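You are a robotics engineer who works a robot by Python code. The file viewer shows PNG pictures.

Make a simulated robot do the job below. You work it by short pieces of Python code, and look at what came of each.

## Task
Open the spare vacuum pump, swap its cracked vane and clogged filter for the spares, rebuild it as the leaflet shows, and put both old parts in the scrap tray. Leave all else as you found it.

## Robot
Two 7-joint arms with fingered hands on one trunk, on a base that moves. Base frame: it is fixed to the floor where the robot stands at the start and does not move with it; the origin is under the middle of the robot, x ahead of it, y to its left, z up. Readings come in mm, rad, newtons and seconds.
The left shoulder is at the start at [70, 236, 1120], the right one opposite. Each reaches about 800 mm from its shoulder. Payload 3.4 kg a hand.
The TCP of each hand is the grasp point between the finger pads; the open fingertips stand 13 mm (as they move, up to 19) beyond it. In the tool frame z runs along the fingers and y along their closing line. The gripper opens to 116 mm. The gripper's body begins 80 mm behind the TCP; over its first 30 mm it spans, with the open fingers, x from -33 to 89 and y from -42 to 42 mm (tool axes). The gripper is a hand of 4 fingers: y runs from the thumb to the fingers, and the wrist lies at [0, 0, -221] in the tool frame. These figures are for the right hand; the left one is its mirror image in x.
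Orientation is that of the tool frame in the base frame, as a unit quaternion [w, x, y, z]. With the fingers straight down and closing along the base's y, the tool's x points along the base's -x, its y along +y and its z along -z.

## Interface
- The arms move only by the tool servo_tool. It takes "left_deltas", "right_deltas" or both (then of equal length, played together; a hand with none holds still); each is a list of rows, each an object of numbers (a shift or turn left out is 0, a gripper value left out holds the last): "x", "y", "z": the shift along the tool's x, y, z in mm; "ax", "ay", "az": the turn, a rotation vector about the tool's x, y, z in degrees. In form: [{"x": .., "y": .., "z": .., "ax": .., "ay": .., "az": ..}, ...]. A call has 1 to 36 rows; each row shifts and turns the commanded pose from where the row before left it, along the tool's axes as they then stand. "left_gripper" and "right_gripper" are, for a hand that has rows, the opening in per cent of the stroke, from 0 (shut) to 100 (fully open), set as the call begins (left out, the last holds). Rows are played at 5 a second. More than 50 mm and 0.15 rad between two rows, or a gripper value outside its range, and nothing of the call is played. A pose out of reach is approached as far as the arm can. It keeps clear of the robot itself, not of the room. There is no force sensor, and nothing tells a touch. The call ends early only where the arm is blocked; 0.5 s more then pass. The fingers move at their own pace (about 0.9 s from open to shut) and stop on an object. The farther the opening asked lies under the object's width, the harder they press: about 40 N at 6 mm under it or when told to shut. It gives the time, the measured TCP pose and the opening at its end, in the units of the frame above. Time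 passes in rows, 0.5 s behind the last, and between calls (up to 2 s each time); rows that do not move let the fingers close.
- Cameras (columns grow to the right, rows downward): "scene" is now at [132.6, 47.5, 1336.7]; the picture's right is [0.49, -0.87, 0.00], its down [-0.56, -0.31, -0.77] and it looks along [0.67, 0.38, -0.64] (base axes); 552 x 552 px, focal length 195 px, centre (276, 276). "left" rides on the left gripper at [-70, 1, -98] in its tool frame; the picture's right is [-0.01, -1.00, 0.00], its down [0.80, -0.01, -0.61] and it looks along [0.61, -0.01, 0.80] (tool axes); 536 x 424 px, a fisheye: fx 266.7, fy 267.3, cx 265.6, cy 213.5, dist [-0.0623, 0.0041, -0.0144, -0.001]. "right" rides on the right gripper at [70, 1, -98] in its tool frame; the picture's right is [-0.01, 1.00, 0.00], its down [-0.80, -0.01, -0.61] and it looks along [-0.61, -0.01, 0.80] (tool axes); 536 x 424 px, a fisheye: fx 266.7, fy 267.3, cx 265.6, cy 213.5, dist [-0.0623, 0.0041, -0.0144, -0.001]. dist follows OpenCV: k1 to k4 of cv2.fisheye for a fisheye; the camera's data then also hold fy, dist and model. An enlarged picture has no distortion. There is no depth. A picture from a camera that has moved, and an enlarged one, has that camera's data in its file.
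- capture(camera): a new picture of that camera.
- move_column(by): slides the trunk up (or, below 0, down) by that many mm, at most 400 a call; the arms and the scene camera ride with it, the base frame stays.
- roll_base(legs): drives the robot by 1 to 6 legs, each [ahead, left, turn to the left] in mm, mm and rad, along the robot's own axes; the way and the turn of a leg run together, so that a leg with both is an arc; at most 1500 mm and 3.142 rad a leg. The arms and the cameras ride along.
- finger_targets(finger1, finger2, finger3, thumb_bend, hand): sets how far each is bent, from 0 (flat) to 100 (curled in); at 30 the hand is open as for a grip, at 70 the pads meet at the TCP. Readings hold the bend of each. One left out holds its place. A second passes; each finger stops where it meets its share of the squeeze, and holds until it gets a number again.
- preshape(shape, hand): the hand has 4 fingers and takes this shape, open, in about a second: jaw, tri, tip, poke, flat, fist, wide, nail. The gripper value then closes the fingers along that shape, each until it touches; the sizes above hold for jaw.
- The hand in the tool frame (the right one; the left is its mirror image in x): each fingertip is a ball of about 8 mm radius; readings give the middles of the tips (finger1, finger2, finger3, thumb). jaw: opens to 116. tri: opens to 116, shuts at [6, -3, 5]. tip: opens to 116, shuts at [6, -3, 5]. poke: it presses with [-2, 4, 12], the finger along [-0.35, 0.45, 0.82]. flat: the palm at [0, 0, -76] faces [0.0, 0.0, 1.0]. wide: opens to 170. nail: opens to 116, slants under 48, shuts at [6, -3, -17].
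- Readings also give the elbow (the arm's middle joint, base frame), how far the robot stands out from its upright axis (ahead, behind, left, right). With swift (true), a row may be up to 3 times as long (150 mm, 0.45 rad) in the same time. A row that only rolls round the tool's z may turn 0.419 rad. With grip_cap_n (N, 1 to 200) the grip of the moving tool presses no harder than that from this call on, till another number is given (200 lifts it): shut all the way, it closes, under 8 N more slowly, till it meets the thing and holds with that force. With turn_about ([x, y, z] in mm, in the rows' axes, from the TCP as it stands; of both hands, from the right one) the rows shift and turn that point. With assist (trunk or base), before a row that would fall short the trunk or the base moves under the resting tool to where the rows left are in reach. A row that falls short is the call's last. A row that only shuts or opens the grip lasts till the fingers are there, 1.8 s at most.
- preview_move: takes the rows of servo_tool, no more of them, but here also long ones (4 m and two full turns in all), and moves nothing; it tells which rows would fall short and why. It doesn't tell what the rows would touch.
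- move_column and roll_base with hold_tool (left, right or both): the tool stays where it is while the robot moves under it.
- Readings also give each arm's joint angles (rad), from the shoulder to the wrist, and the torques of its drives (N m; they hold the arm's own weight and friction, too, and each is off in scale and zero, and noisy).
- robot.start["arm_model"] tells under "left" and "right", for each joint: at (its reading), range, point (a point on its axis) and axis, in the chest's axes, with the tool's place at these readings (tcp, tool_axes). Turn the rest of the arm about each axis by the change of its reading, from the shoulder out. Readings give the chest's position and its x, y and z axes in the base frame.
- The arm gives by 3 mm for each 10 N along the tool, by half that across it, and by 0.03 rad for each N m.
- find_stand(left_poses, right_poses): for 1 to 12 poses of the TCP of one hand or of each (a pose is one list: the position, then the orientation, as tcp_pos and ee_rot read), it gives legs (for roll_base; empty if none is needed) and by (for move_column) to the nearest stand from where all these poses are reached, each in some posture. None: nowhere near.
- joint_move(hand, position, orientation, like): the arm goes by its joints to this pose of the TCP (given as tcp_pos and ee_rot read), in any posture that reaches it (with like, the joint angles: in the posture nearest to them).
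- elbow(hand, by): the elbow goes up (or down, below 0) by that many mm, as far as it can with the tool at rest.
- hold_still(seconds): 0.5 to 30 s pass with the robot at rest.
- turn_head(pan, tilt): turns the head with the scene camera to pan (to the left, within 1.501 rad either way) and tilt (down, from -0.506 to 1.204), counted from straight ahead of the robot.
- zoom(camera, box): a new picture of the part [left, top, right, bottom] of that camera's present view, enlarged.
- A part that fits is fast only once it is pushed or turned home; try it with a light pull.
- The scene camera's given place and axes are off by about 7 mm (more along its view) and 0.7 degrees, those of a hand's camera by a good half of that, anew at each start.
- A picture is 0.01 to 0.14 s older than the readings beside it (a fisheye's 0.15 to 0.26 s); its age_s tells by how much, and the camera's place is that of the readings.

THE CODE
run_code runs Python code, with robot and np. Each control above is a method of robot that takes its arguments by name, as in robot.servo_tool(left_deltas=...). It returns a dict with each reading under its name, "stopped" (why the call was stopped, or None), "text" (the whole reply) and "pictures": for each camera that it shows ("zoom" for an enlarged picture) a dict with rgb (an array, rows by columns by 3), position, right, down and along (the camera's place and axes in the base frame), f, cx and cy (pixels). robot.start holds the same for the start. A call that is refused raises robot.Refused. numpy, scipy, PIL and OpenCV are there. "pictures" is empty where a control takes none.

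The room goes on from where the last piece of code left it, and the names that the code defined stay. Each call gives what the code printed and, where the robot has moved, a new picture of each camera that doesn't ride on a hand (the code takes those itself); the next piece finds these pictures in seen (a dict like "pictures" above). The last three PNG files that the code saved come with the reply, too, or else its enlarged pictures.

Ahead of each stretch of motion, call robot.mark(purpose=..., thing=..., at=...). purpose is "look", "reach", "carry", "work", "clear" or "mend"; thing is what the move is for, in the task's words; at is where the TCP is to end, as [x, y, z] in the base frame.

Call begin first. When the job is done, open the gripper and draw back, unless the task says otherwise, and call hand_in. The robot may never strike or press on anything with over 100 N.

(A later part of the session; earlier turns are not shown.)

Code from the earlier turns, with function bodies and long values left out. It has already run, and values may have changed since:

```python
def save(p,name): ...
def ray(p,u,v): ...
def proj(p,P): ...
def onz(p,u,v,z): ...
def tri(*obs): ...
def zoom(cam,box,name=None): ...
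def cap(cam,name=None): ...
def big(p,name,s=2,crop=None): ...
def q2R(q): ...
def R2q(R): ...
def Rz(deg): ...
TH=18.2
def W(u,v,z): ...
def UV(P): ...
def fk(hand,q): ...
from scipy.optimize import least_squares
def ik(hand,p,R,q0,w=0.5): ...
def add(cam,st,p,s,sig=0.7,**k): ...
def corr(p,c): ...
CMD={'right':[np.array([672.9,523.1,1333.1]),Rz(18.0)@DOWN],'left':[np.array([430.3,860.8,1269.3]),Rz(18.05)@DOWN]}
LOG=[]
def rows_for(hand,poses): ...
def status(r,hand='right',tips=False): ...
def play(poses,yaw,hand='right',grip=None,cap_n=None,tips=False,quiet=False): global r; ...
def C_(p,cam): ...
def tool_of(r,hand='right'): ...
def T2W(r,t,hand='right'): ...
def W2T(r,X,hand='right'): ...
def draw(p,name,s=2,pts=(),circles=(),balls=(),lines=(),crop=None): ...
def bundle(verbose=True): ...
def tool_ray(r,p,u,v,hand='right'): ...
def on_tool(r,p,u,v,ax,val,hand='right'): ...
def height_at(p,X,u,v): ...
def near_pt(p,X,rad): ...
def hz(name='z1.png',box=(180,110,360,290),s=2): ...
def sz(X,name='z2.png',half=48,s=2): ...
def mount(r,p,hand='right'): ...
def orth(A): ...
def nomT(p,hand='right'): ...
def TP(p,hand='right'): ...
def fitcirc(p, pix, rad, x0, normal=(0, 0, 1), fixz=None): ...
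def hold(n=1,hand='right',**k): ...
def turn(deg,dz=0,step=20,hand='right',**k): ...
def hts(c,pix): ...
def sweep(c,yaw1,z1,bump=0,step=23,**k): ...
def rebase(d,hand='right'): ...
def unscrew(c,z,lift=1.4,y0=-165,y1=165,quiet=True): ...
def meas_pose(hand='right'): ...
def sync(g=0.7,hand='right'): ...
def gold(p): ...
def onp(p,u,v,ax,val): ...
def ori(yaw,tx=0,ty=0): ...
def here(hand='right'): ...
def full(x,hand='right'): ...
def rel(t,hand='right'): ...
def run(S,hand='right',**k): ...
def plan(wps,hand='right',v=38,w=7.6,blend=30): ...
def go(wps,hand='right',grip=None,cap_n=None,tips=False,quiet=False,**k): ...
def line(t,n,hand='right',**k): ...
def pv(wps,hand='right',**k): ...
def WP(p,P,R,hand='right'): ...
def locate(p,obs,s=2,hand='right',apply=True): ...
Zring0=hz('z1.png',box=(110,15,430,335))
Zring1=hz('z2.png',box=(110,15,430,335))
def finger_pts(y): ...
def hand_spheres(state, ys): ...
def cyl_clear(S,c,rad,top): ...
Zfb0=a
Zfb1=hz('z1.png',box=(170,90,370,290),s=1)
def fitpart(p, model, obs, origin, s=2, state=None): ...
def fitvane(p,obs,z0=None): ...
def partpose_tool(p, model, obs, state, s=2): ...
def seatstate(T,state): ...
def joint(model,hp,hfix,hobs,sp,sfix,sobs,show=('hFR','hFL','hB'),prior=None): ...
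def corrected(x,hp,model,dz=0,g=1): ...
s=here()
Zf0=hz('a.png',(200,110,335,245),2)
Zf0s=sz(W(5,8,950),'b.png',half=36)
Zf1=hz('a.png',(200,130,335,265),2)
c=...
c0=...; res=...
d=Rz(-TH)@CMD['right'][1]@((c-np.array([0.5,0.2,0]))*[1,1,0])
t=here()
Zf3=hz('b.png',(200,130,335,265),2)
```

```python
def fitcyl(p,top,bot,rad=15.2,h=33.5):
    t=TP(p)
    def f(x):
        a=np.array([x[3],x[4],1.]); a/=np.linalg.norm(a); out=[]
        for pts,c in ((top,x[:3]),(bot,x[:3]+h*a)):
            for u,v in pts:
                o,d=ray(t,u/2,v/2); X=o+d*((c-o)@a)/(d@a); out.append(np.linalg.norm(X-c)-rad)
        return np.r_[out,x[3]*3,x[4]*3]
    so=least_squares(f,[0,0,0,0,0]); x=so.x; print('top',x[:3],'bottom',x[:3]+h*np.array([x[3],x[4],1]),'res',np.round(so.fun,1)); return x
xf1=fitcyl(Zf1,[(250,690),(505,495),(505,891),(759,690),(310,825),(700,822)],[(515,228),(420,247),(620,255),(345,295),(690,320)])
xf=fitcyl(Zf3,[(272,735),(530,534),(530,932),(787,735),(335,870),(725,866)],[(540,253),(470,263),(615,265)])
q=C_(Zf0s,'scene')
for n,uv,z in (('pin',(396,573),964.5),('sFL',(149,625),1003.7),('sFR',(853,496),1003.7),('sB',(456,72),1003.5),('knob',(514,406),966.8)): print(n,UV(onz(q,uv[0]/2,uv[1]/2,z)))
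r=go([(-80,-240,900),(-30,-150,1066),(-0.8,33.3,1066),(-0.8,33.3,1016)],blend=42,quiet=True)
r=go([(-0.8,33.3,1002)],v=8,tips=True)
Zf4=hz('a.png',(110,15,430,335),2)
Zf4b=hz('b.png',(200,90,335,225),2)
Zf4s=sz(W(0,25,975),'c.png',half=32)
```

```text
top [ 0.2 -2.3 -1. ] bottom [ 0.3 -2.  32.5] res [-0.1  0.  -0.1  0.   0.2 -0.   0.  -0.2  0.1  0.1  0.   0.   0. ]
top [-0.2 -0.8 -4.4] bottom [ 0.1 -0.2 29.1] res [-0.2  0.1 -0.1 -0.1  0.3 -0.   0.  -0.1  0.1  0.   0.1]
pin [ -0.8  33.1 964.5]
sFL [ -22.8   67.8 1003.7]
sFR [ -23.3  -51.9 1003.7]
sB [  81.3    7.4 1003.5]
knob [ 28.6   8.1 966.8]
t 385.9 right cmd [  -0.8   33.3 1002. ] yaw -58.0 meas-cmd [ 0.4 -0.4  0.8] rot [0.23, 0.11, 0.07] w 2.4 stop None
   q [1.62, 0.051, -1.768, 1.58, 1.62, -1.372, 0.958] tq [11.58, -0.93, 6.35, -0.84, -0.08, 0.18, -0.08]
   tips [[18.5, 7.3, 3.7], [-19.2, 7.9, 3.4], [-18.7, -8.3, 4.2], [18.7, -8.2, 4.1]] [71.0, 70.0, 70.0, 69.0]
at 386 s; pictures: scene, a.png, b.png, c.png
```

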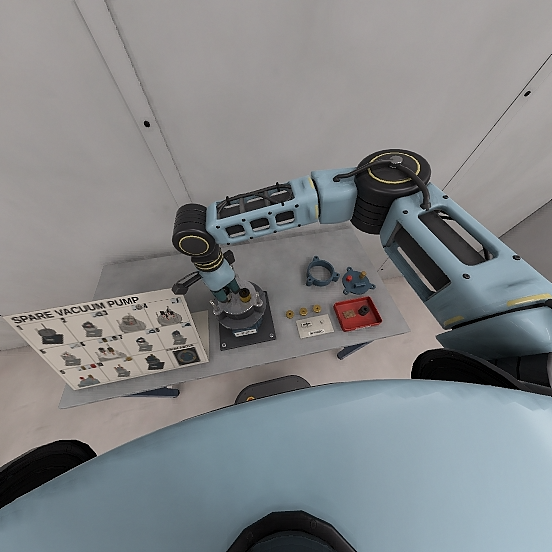

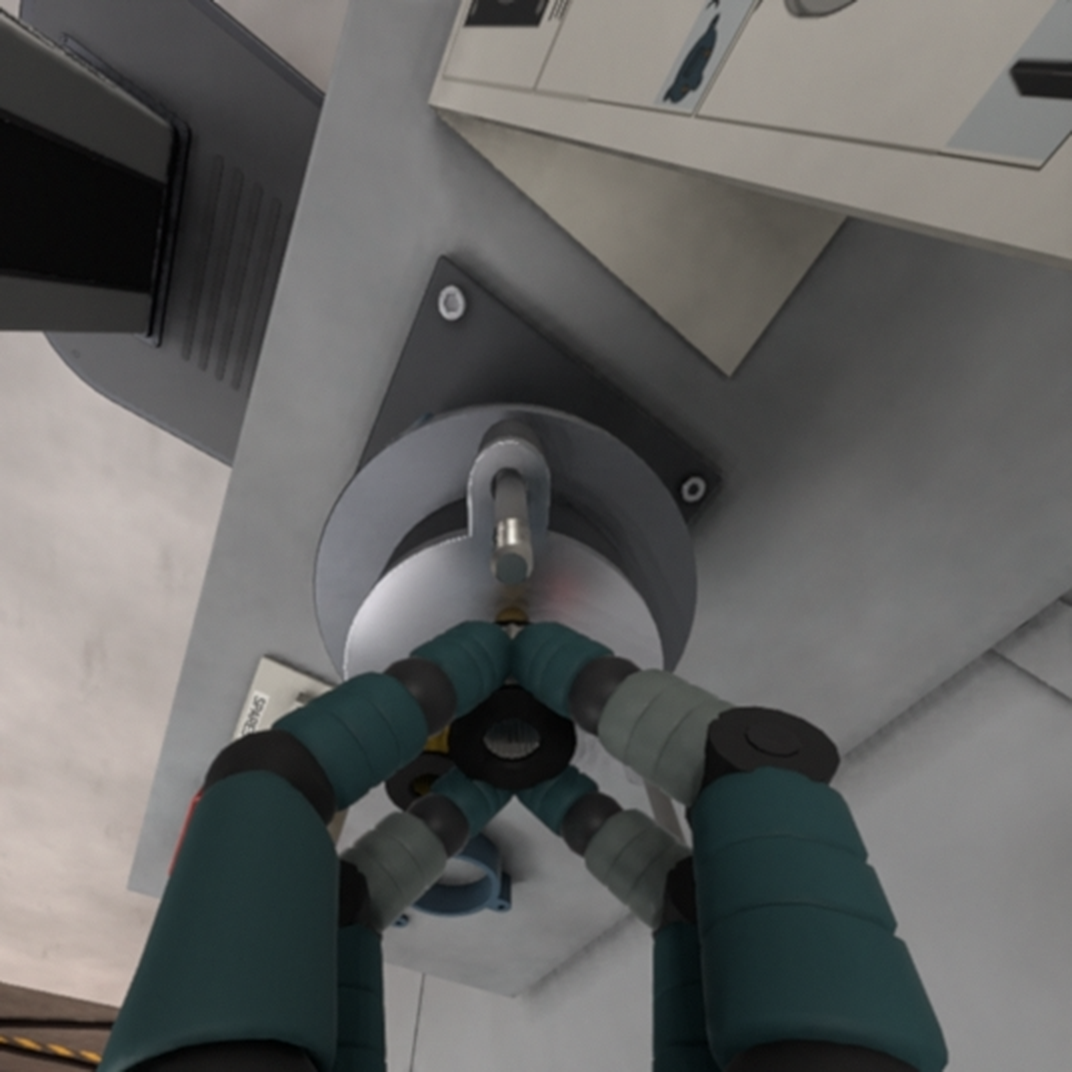

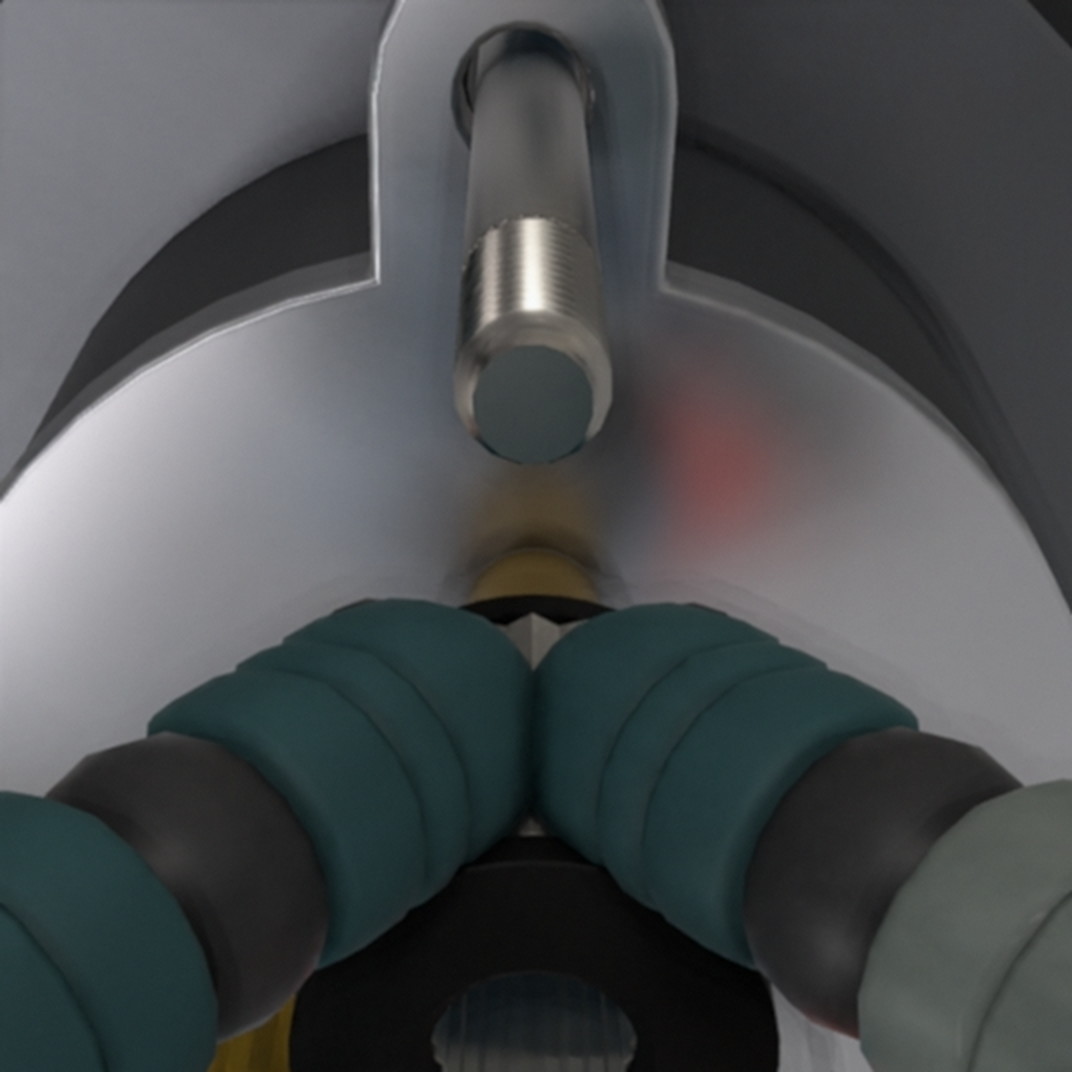

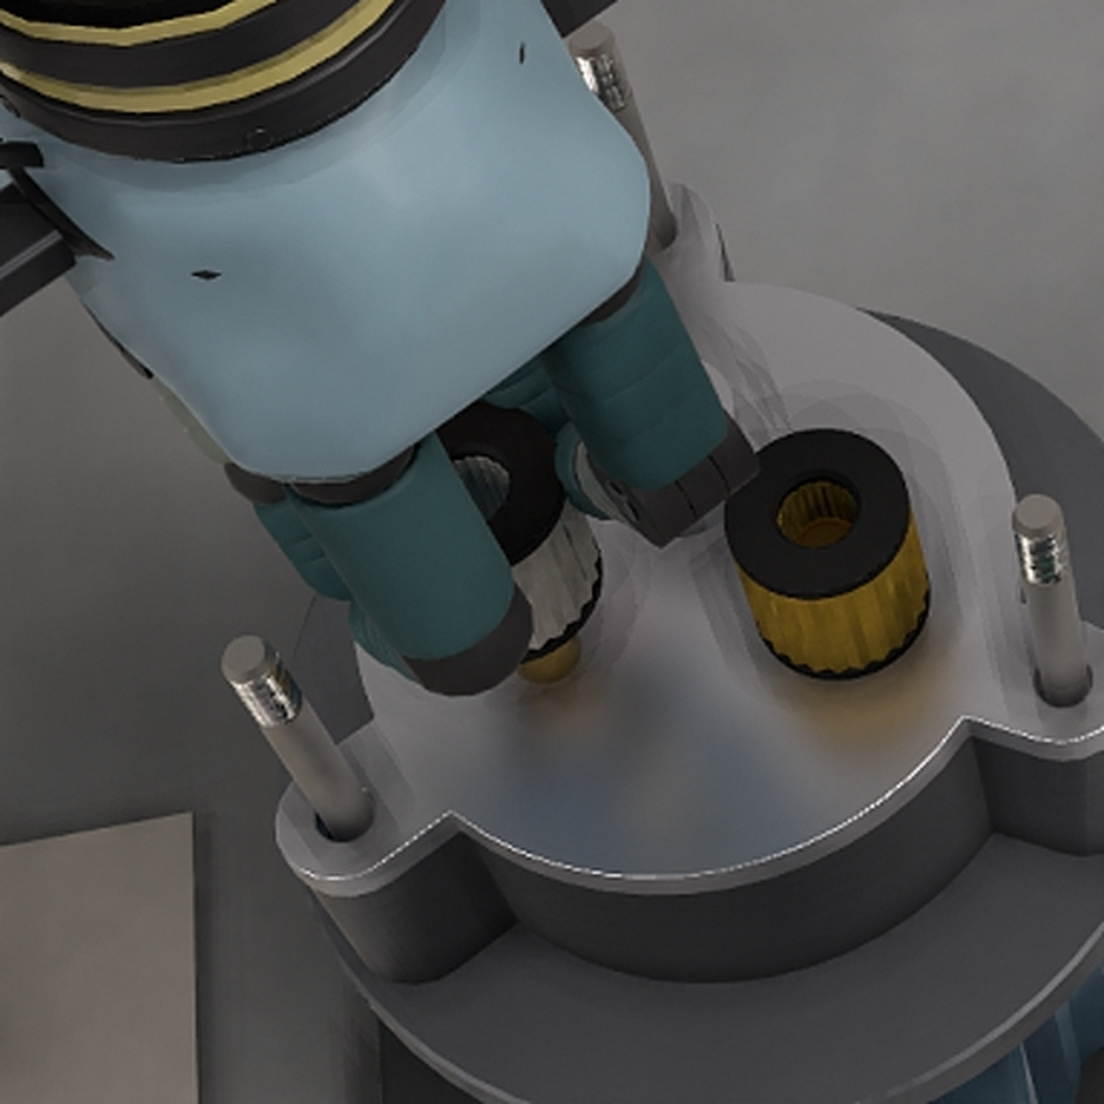

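```python
qv,P,R=locate(Zf4,dict(bFL=(452,302),bBL=(693,488),pFL=(442,256),lfB=(429,103),sFL=(512,567),cFL=(262,656)),apply=False)
qb=WP(Zf4b,P,R)
xf=fitcyl(Zf4b,[(288,1050),(533,860),(781,1050),(312,975),(757,970),(450,872),(615,872)],[(535,595),(470,604),(605,606)])
print('filter bottom',UV(P+R@(xf[:3]+33.5*np.array([xf[3],xf[4],1]))),'top',UV(P+R@xf[:3]))
for z in (941,943,944.5): print(z,'spigot',UV(fitcirc(qb,np.array([(533,548),(490,565),(578,565),(472,595),(596,595)])/2,5.5,W(0,33,z),fixz=z)[0]*[1,1,0]),'hole',UV(onz(qb,523/2,95/2,z)), 'cL',UV(onz(qb,379/2,282/2,z)))
print('stud',UV(onz(qb,534/2,404/2,1003.7)))
```

```text
located [  -1.    33.5 1001.5] vs cmd [-0.2  0.2 -0.5] vs reading [-1.   0.  -0.9] rot [0.13, 0.12, 0.05] res [-0.1  0.6 -0.1  0.5 -0.6 -0.3  0.7  0.1 -0.2 -0.5  0.3 -0.1]
top [-0.7 -0.4 -4. ] bottom [-0.4 -0.2 29.5] res [ 0.1  0.1  0.  -0.2 -0.1  0.1 -0.1  0.   0.   0.   0.   0. ]
filter bottom [ -1.1  33.  972. ] top [  -1.    32.7 1005.5]
941 spigot [-0.3 32.3  0. ] hole [-23.2  68.  941. ] cL [-25.9  50.1 941. ]
943 spigot [-0.8 33.1  0. ] hole [-23.5  68.3 943. ] cL [-26.1  50.7 943. ]
944.5 spigot [-1.2 33.7  0. ] hole [-23.6  68.6 944.5] cL [-26.2  51.2 944.5]
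stud [ -22.6   67.6 1003.7]
at 386 s; pictures: none, as the robot has not moved
```

```python
r=run([(-0.7,33.3,z,-58,0,0) for z in (999,996,993.5,991,988,984,980,977,975,973.5,972.5)],tips=True)
Zf5=hz('a.png',(200,130,335,265),2)
Zf5s=sz(W(0,25,965),'b.png',half=32)
```

```text
t 388.9 right cmd [ -0.7  33.3 972.5] yaw -58.0 meas-cmd [ 0.8  1.5 -0.1] rot [0.23, 0.11, 0.07] w 3.5 stop None
   q [1.569, 0.037, -1.805, 1.555, 1.573, -1.333, 0.958] tq [10.94, -1.58, 6.12, -0.51, 0.03, 0.4, -0.06]
   tips [[18.7, 8.4, 4.7], [-19.2, 7.9, 3.4], [-18.7, -8.3, 4.2], [18.7, -8.2, 4.1]] [70.0, 70.0, 70.0, 69.0]
at 389 s; pictures: scene, a.png, b.png
```

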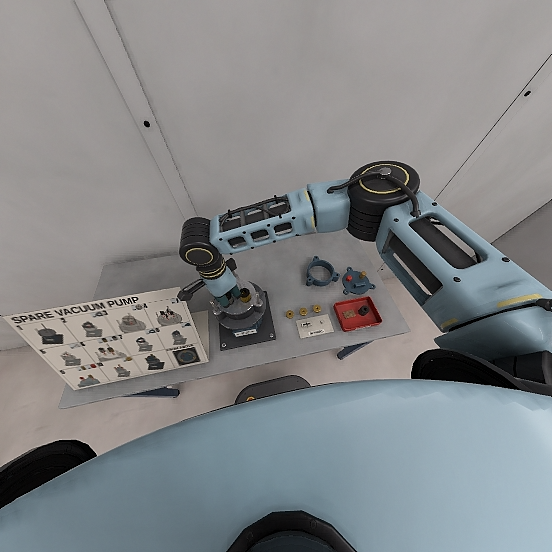

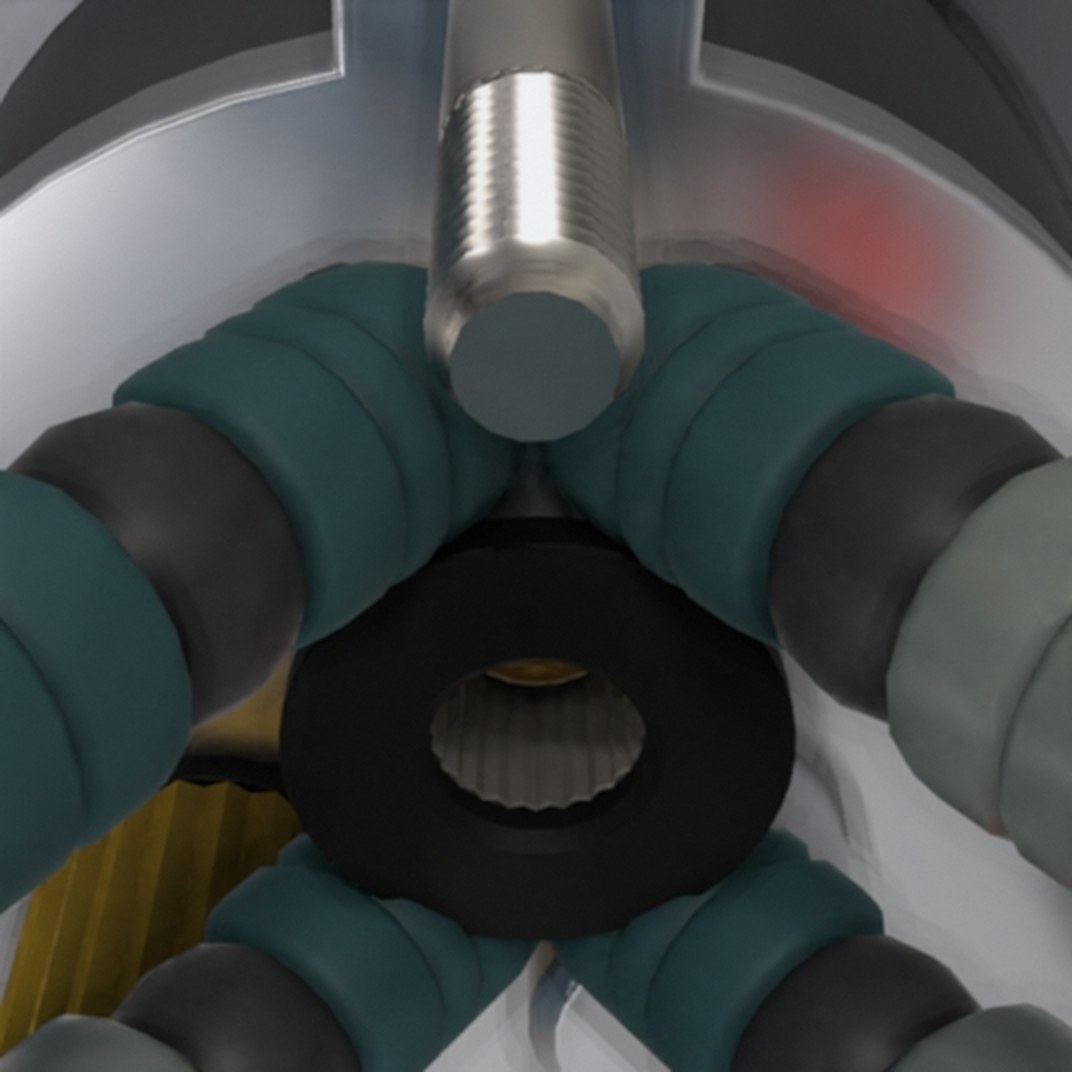

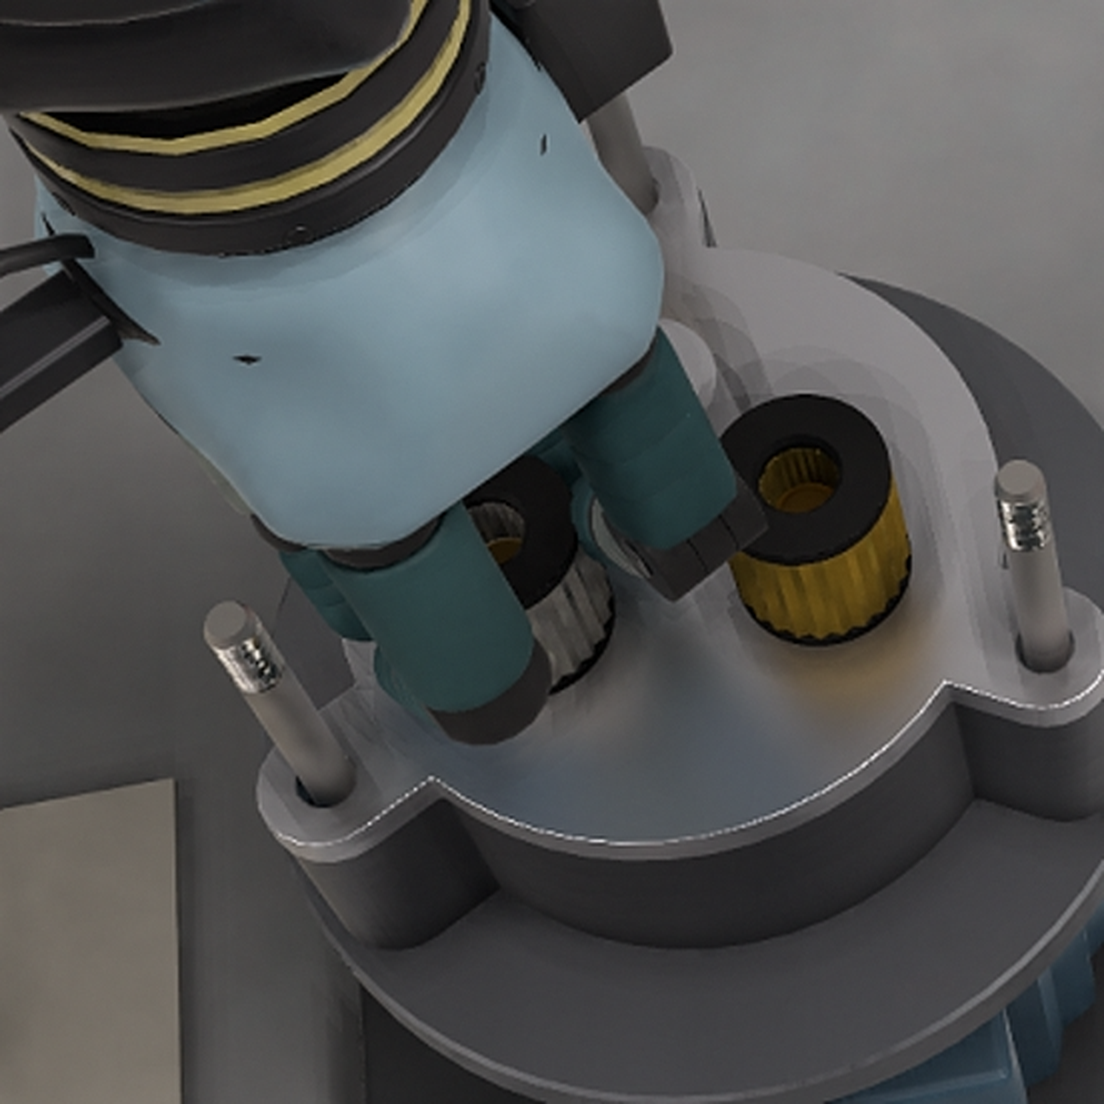

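```python
robot.mark(purpose='clear',thing='spare filter',at=W(-0.7,33.3,1020).tolist())
r=hold(5,grip=15,tips=True)
Zf6=hz('a.png',(200,130,335,265),2)
big(Zring0,'b.png',2); big(Zring1,'c.png',2)
for e in LOG:
    u=UV(e[1])
    if u[1]<-320 and u[0]>140: print(u,e[2],e[3]['time'],e[3]['right_grip_width'],UV(np.array(e[3]['right_tcp_pos'])),e[3]['right_fingertips'])
```

```text
t 391.1 right cmd [ -0.7  33.3 972.5] yaw -58.0 meas-cmd [ 0.7  1.9 -0.3] rot [0.23, 0.11, 0.07] w 17.2 stop None
   q [1.569, 0.037, -1.805, 1.555, 1.573, -1.332, 0.958] tq [11.65, -0.76, 6.32, -0.41, 0.03, 0.16, -0.07]
   tips [[18.9, 17.0, 4.7], [-19.2, 17.0, 4.8], [-20.1, -17.0, 4.6], [19.1, -17.3, 5.0]] [64.0, 64.0, 64.0, 64.0]
[ 157. -335.  787.] 0.0 251.7 94.2 [ 156.  -334.   786.8] [[19.0, 57.0, 5.6], [-18.8, 46.5, 5.5], [-18.8, -46.3, 5.8], [21.2, -57.4, 3.8]]
[ 157. -335.  776.] 0.0 252.9 94.2 [ 157.2 -335.6  778. ] [[19.0, 57.0, 5.6], [-18.8, 46.5, 5.5], [-18.8, -46.3, 5.8], [21.2, -57.4, 3.8]]
[ 157. -335.  776.] 0.0 254.5 127.5 [ 156.5 -334.1  776.1] [[18.6, 72.6, 0.3], [-19.2, 71.9, 0.6], [-18.7, -72.2, 0.4], [19.1, -73.2, 0.8]]
[ 155. -335.  835.] 0.0 256.4 127.2 [ 156.2 -334.3  835.1] [[18.6, 72.6, 0.3], [-19.2, 71.9, 0.6], [-19.1, -73.0, 1.1], [19.1, -73.2, 0.8]]
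at 391 s; pictures: scene, a.png, b.png, c.png
```

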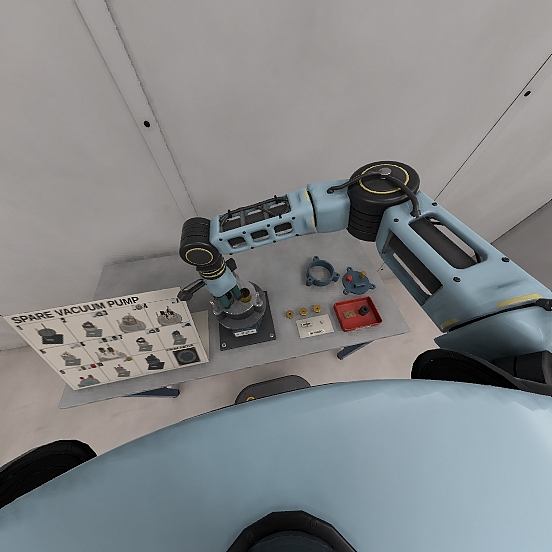

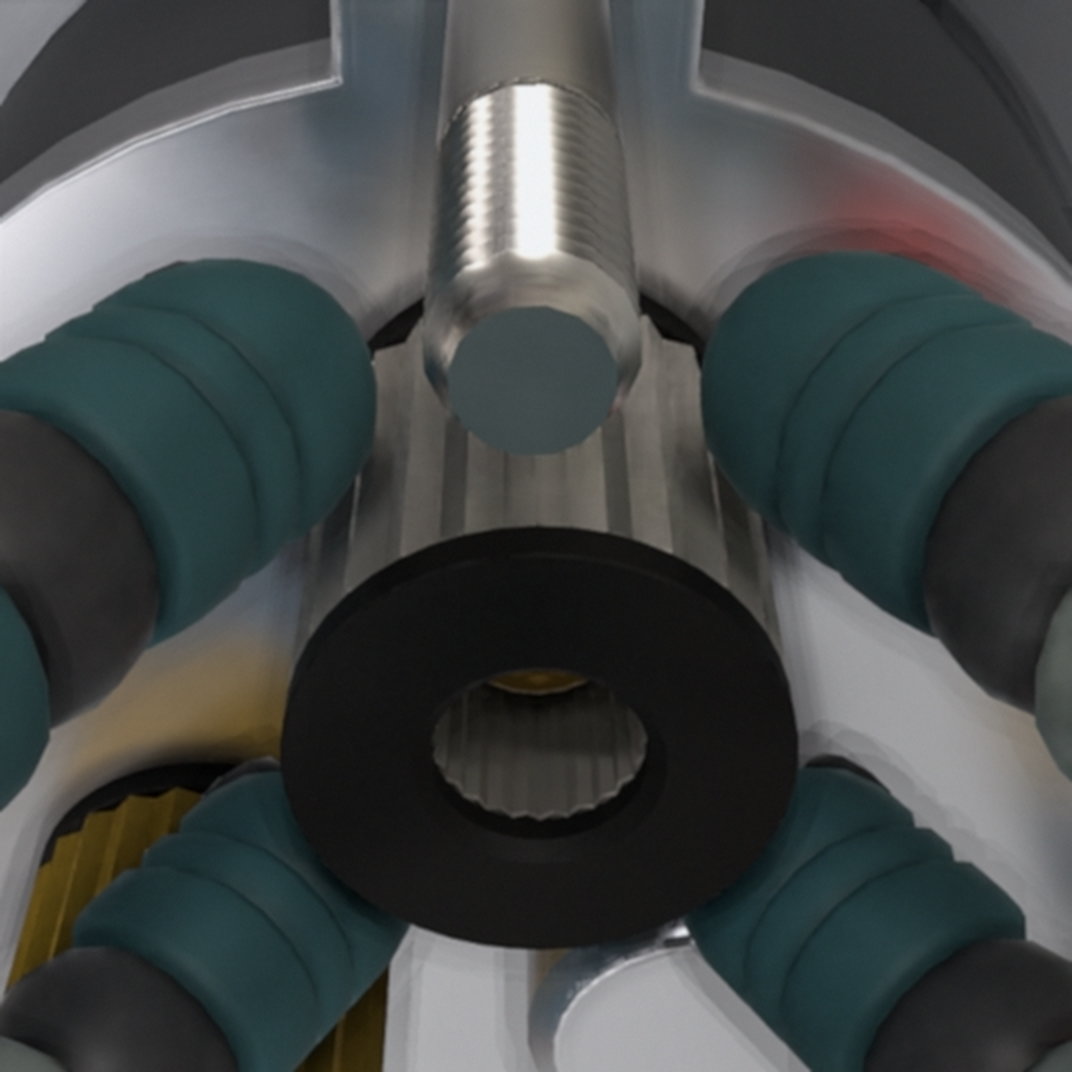

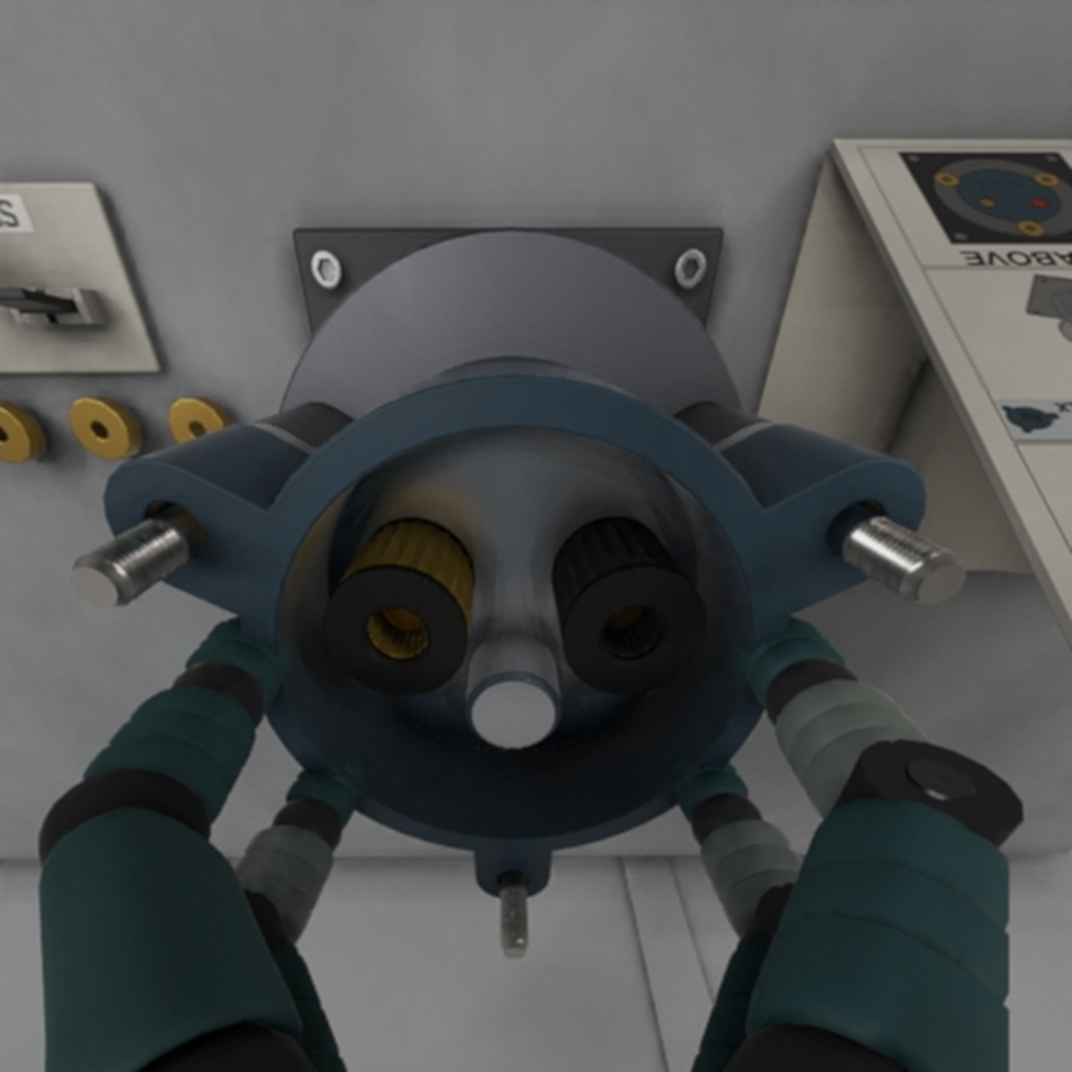

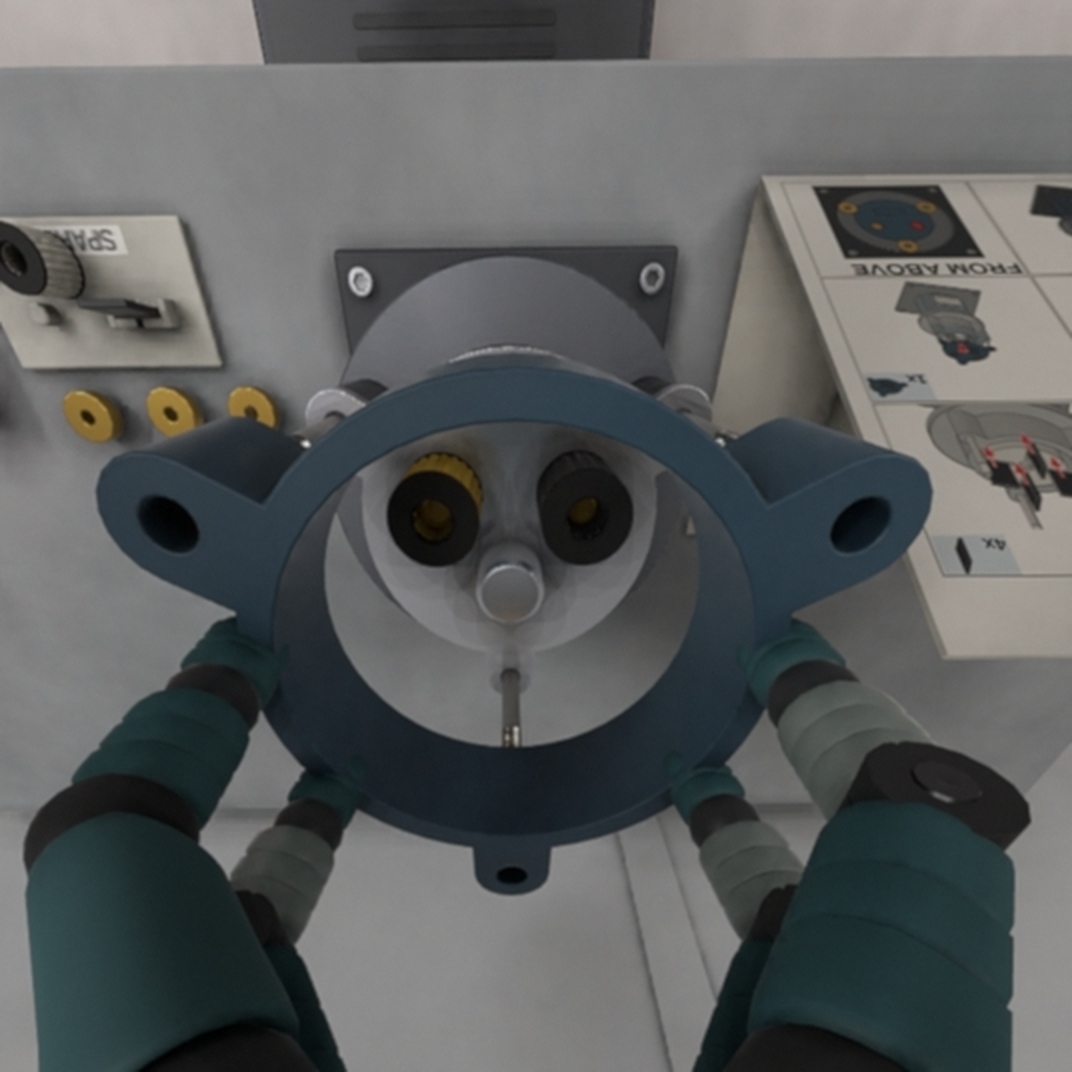

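```python
r=go([(-0.7,33.3,1022)],v=24,quiet=True)
robot.mark(purpose='reach',thing='filter housing ring',at=W(157,-335,776).tolist())
r=go([(2,25,1056,-52,0,0),(70,-170,1056,-22,0,0),(156,-335,890,0,0,0),(156,-335,812)],grip=100,blend=42)
r=robot.preshape(shape='wide',hand='right'); status(r,tips=True)
Zr0=hz('a.png',(110,15,430,335),2)
Zf7s=sz(W(5,8,950),'b.png',half=36)
```

```text
t 396.9 right cmd [ 156. -335.  812.] yaw 0.0 meas-cmd [-0.3 -0.2  0.4] rot [0.21, -0.15, -0.01] w 115.8 stop None
   q [1.243, 0.623, -1.84, 1.007, 1.585, -1.037, -1.155] tq [12.97, 0.09, 5.18, -1.12, -0.06, 0.11, -0.21]
t 397.8 right cmd [ 156. -335.  812.] yaw 0.0 meas-cmd [-0.1 -0.   0.4] rot [0.21, -0.15, -0.01] w 168.4 stop None
   q [1.243, 0.623, -1.84, 1.007, 1.585, -1.037, -1.155] tq [13.08, 0.62, 5.08, -0.94, -0.08, 0.14, -0.04]
   tips [[18.7, 94.1, -13.1], [-19.2, 93.0, -12.6], [-18.8, -91.4, -10.5], [19.0, -94.4, -12.9]] [0.0, 0.0, 2.0, 0.0]
at 398 s; pictures: scene, a.png, b.png
```

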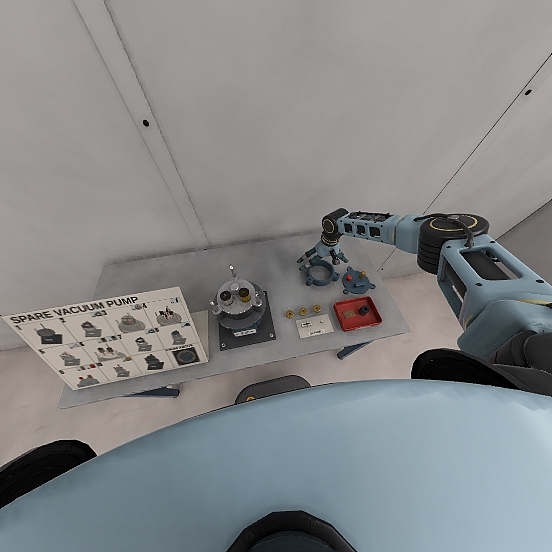

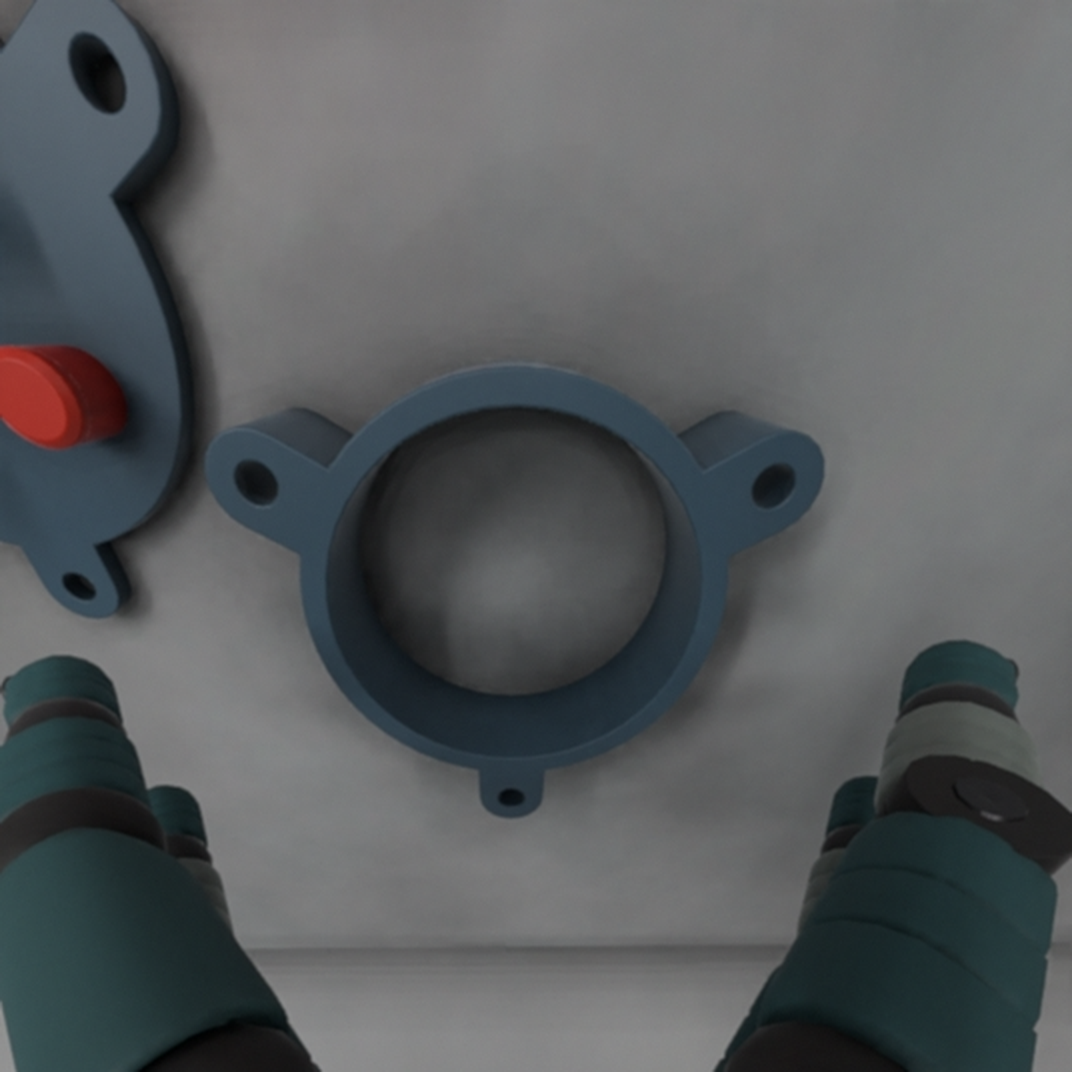

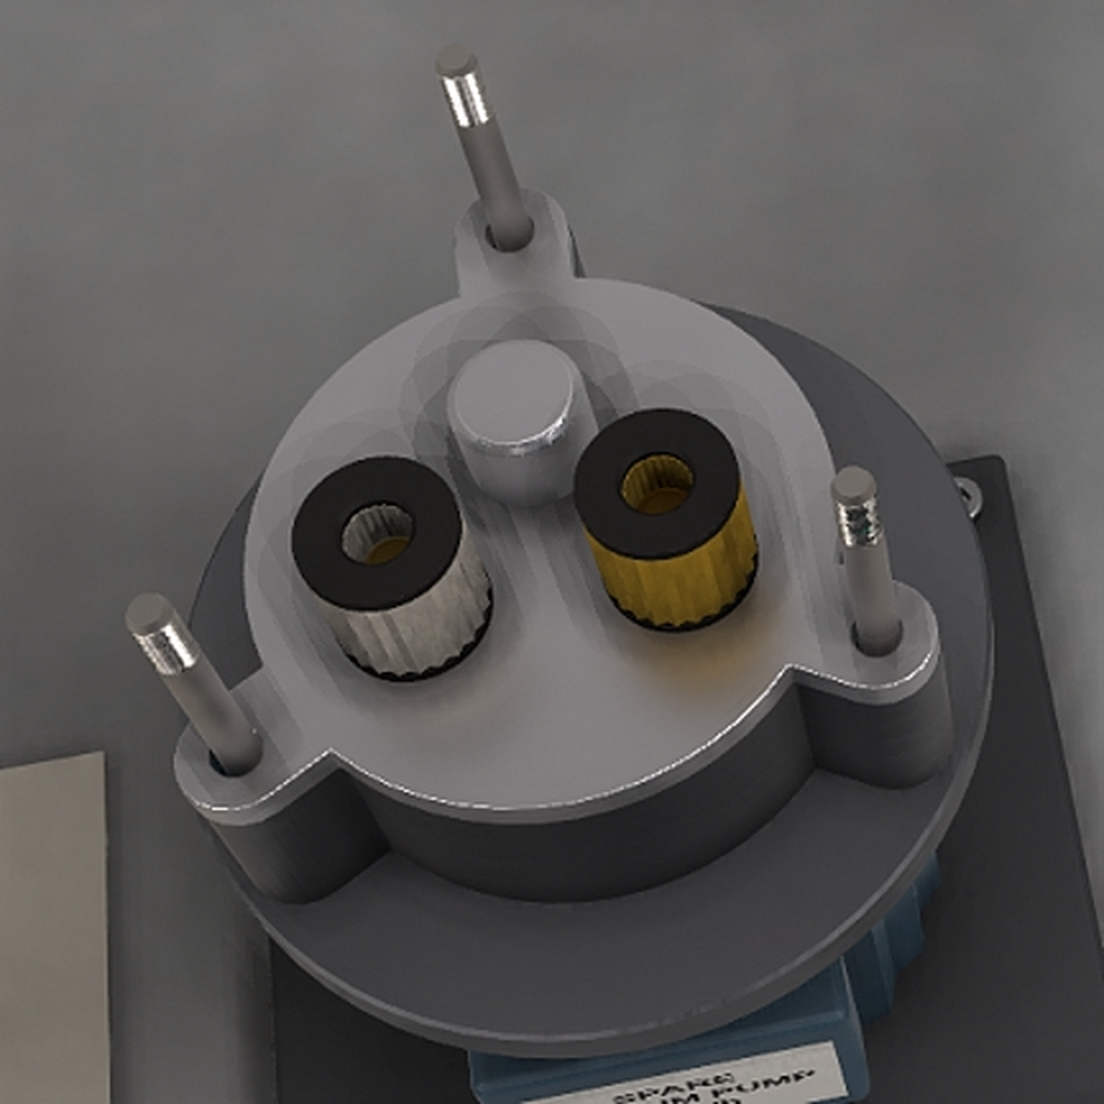

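```python
RING=dict(hFR=np.array([-23.5,-51.7,984.]),hFL=np.array([-22.8,68,984.]),hB=np.array([80.7,7.6,984.]),cR=np.array([-26.3,-34.3,984.]),cL=np.array([-25.7,50.9,984.]))
Tr1=partpose_tool(Zring1,RING,dict(hFR=(168,523),hFL=(861,524),hB=(511,875),cR=(264,505),cL=(767,505)),(26.5,7.5,979,0,0,0)); sr1=seatstate(Tr1,(26.5,7.5,979,0,0,0))
Tr0=partpose_tool(Zr0,RING,dict(hFR=(256,482),hFL=(773,485),hB=(511,797),cR=(328,468),cL=(703,471)),(26.5,7.5,1010,0,0,0)); sr0=seatstate(Tr0,(26.5,7.5,1010,0,0,0))
d=sr1-sr0; print(d, here()+d)
r=go([(156.5,-334.8,776.5)],v=14,grip=76,tips=True)
Zr1=hz('a.png',(110,15,430,335),2)
```

```text
res [ 0.  -0.2 -0.1 -0.4  0.3  0.  -0.2  0.   0.1  0.6]
  seat state [25.93, 8.09, 981.36, 0.43, 0.1, -1.29]
  res [-0.2 -0.1  0.2 -0.1  0.  -0.   0.2  0.2 -0.2  0.1]
  seat state [24.43, 7.79, 1016.23, 0.71, 0.04, -0.18]
[  1.5   0.3 -34.9  -0.3   0.1  -1.1] [ 157.5 -334.7  777.1   -0.3    0.1   -1.1]
t 399.2 right cmd [ 156.5 -334.8  776.5] yaw 0.0 meas-cmd [ 1.   0.3 -0.8] rot [0.21, -0.15, -0.01] w 130.0 stop None
   q [1.152, 0.529, -1.813, 0.833, 1.6, -0.988, -1.234] tq [13.23, 0.32, 4.11, -0.57, -0.18, 0.15, -0.06]
   tips [[19.0, 69.9, 2.5], [-19.2, 71.4, 2.3], [-19.2, -68.9, 3.4], [19.2, -71.3, 1.1]] [26.0, 25.0, 27.0, 31.0]
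at 399 s; pictures: scene, a.png
```

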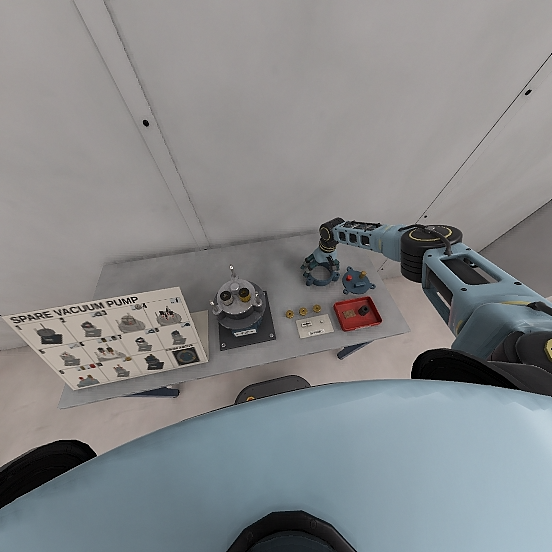

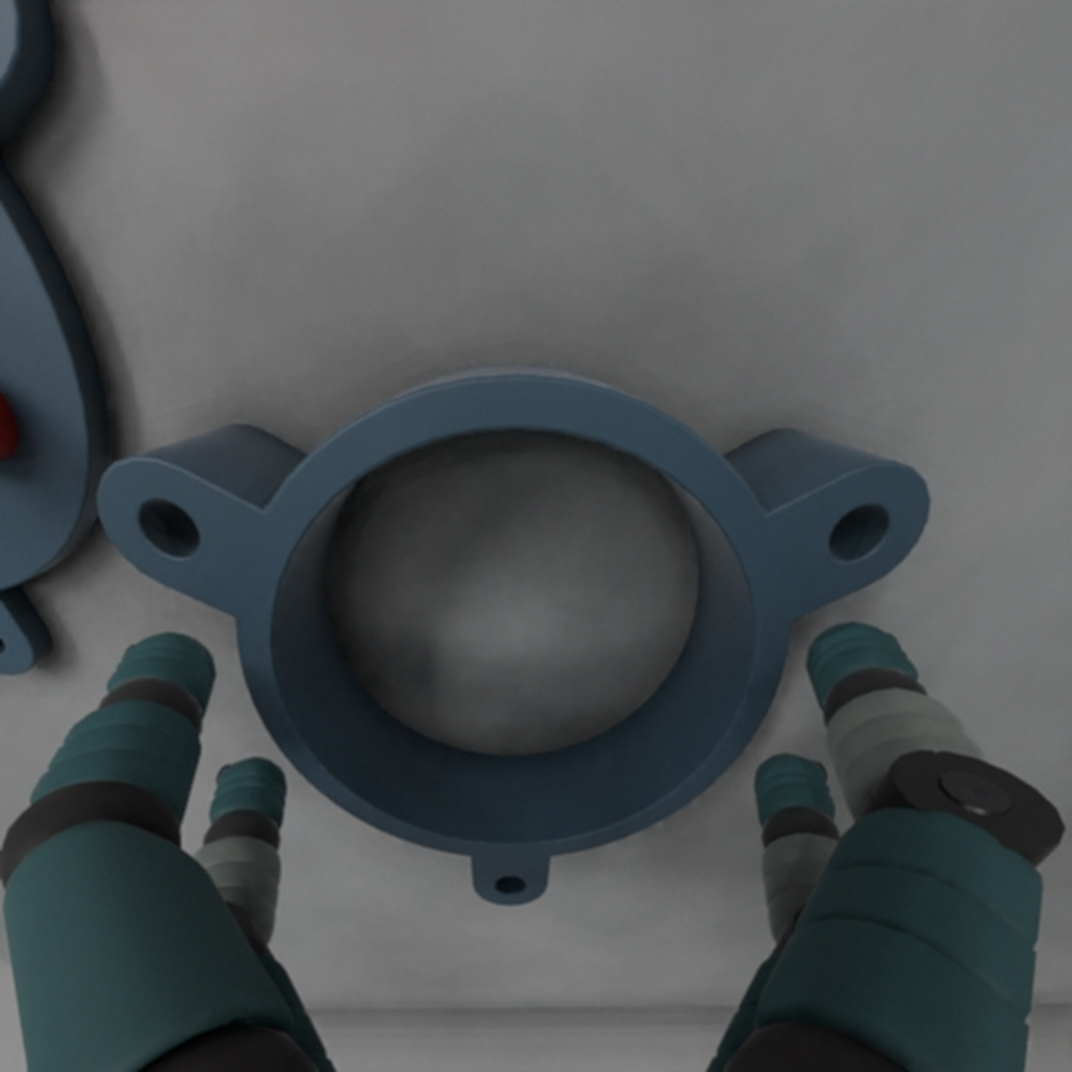

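```python
r=hold(8,grip=0,cap_n=30,tips=True)
robot.mark(purpose='carry',thing='filter housing ring',at=W(26,8,980).tolist())
r=run([(156.5,-334.8,z,0,0,0) for z in (779,784,792,804,820)],tips=True)
Zr2=hz('a.png',(110,15,430,335),2)
```

```text
t 401.5 right cmd [ 156.5 -334.8  776.5] yaw 0.0 meas-cmd [-0.5 -0.4 -0.1] rot [0.23, -0.04, 0.1] w 103.8 stop None
   q [1.154, 0.531, -1.813, 0.833, 1.6, -0.99, -1.236] tq [12.15, 0.14, 3.44, 0.02, 0.12, -0.08, -0.04]
   tips [[19.0, 61.1, 5.7], [-18.9, 51.9, 5.0], [-18.9, -51.3, 5.1], [20.7, -61.0, 4.2]] [33.0, 40.0, 41.0, 32.0]
t 403.1 right cmd [ 156.5 -334.8  820. ] yaw 0.0 meas-cmd [ 3.2 -0.3 -2.9] rot [0.21, -0.15, -0.01] w 103.8 stop None
   q [1.239, 0.63, -1.805, 1.018, 1.559, -1.059, -1.15] tq [15.46, 1.28, 5.52, -0.56, -0.08, 0.01, 0.0]
   tips [[19.0, 61.1, 5.7], [-18.9, 51.9, 5.0], [-18.9, -51.3, 5.1], [20.7, -61.0, 4.2]] [33.0, 40.0, 41.0, 32.0]
at 403 s; pictures: scene, a.png
```

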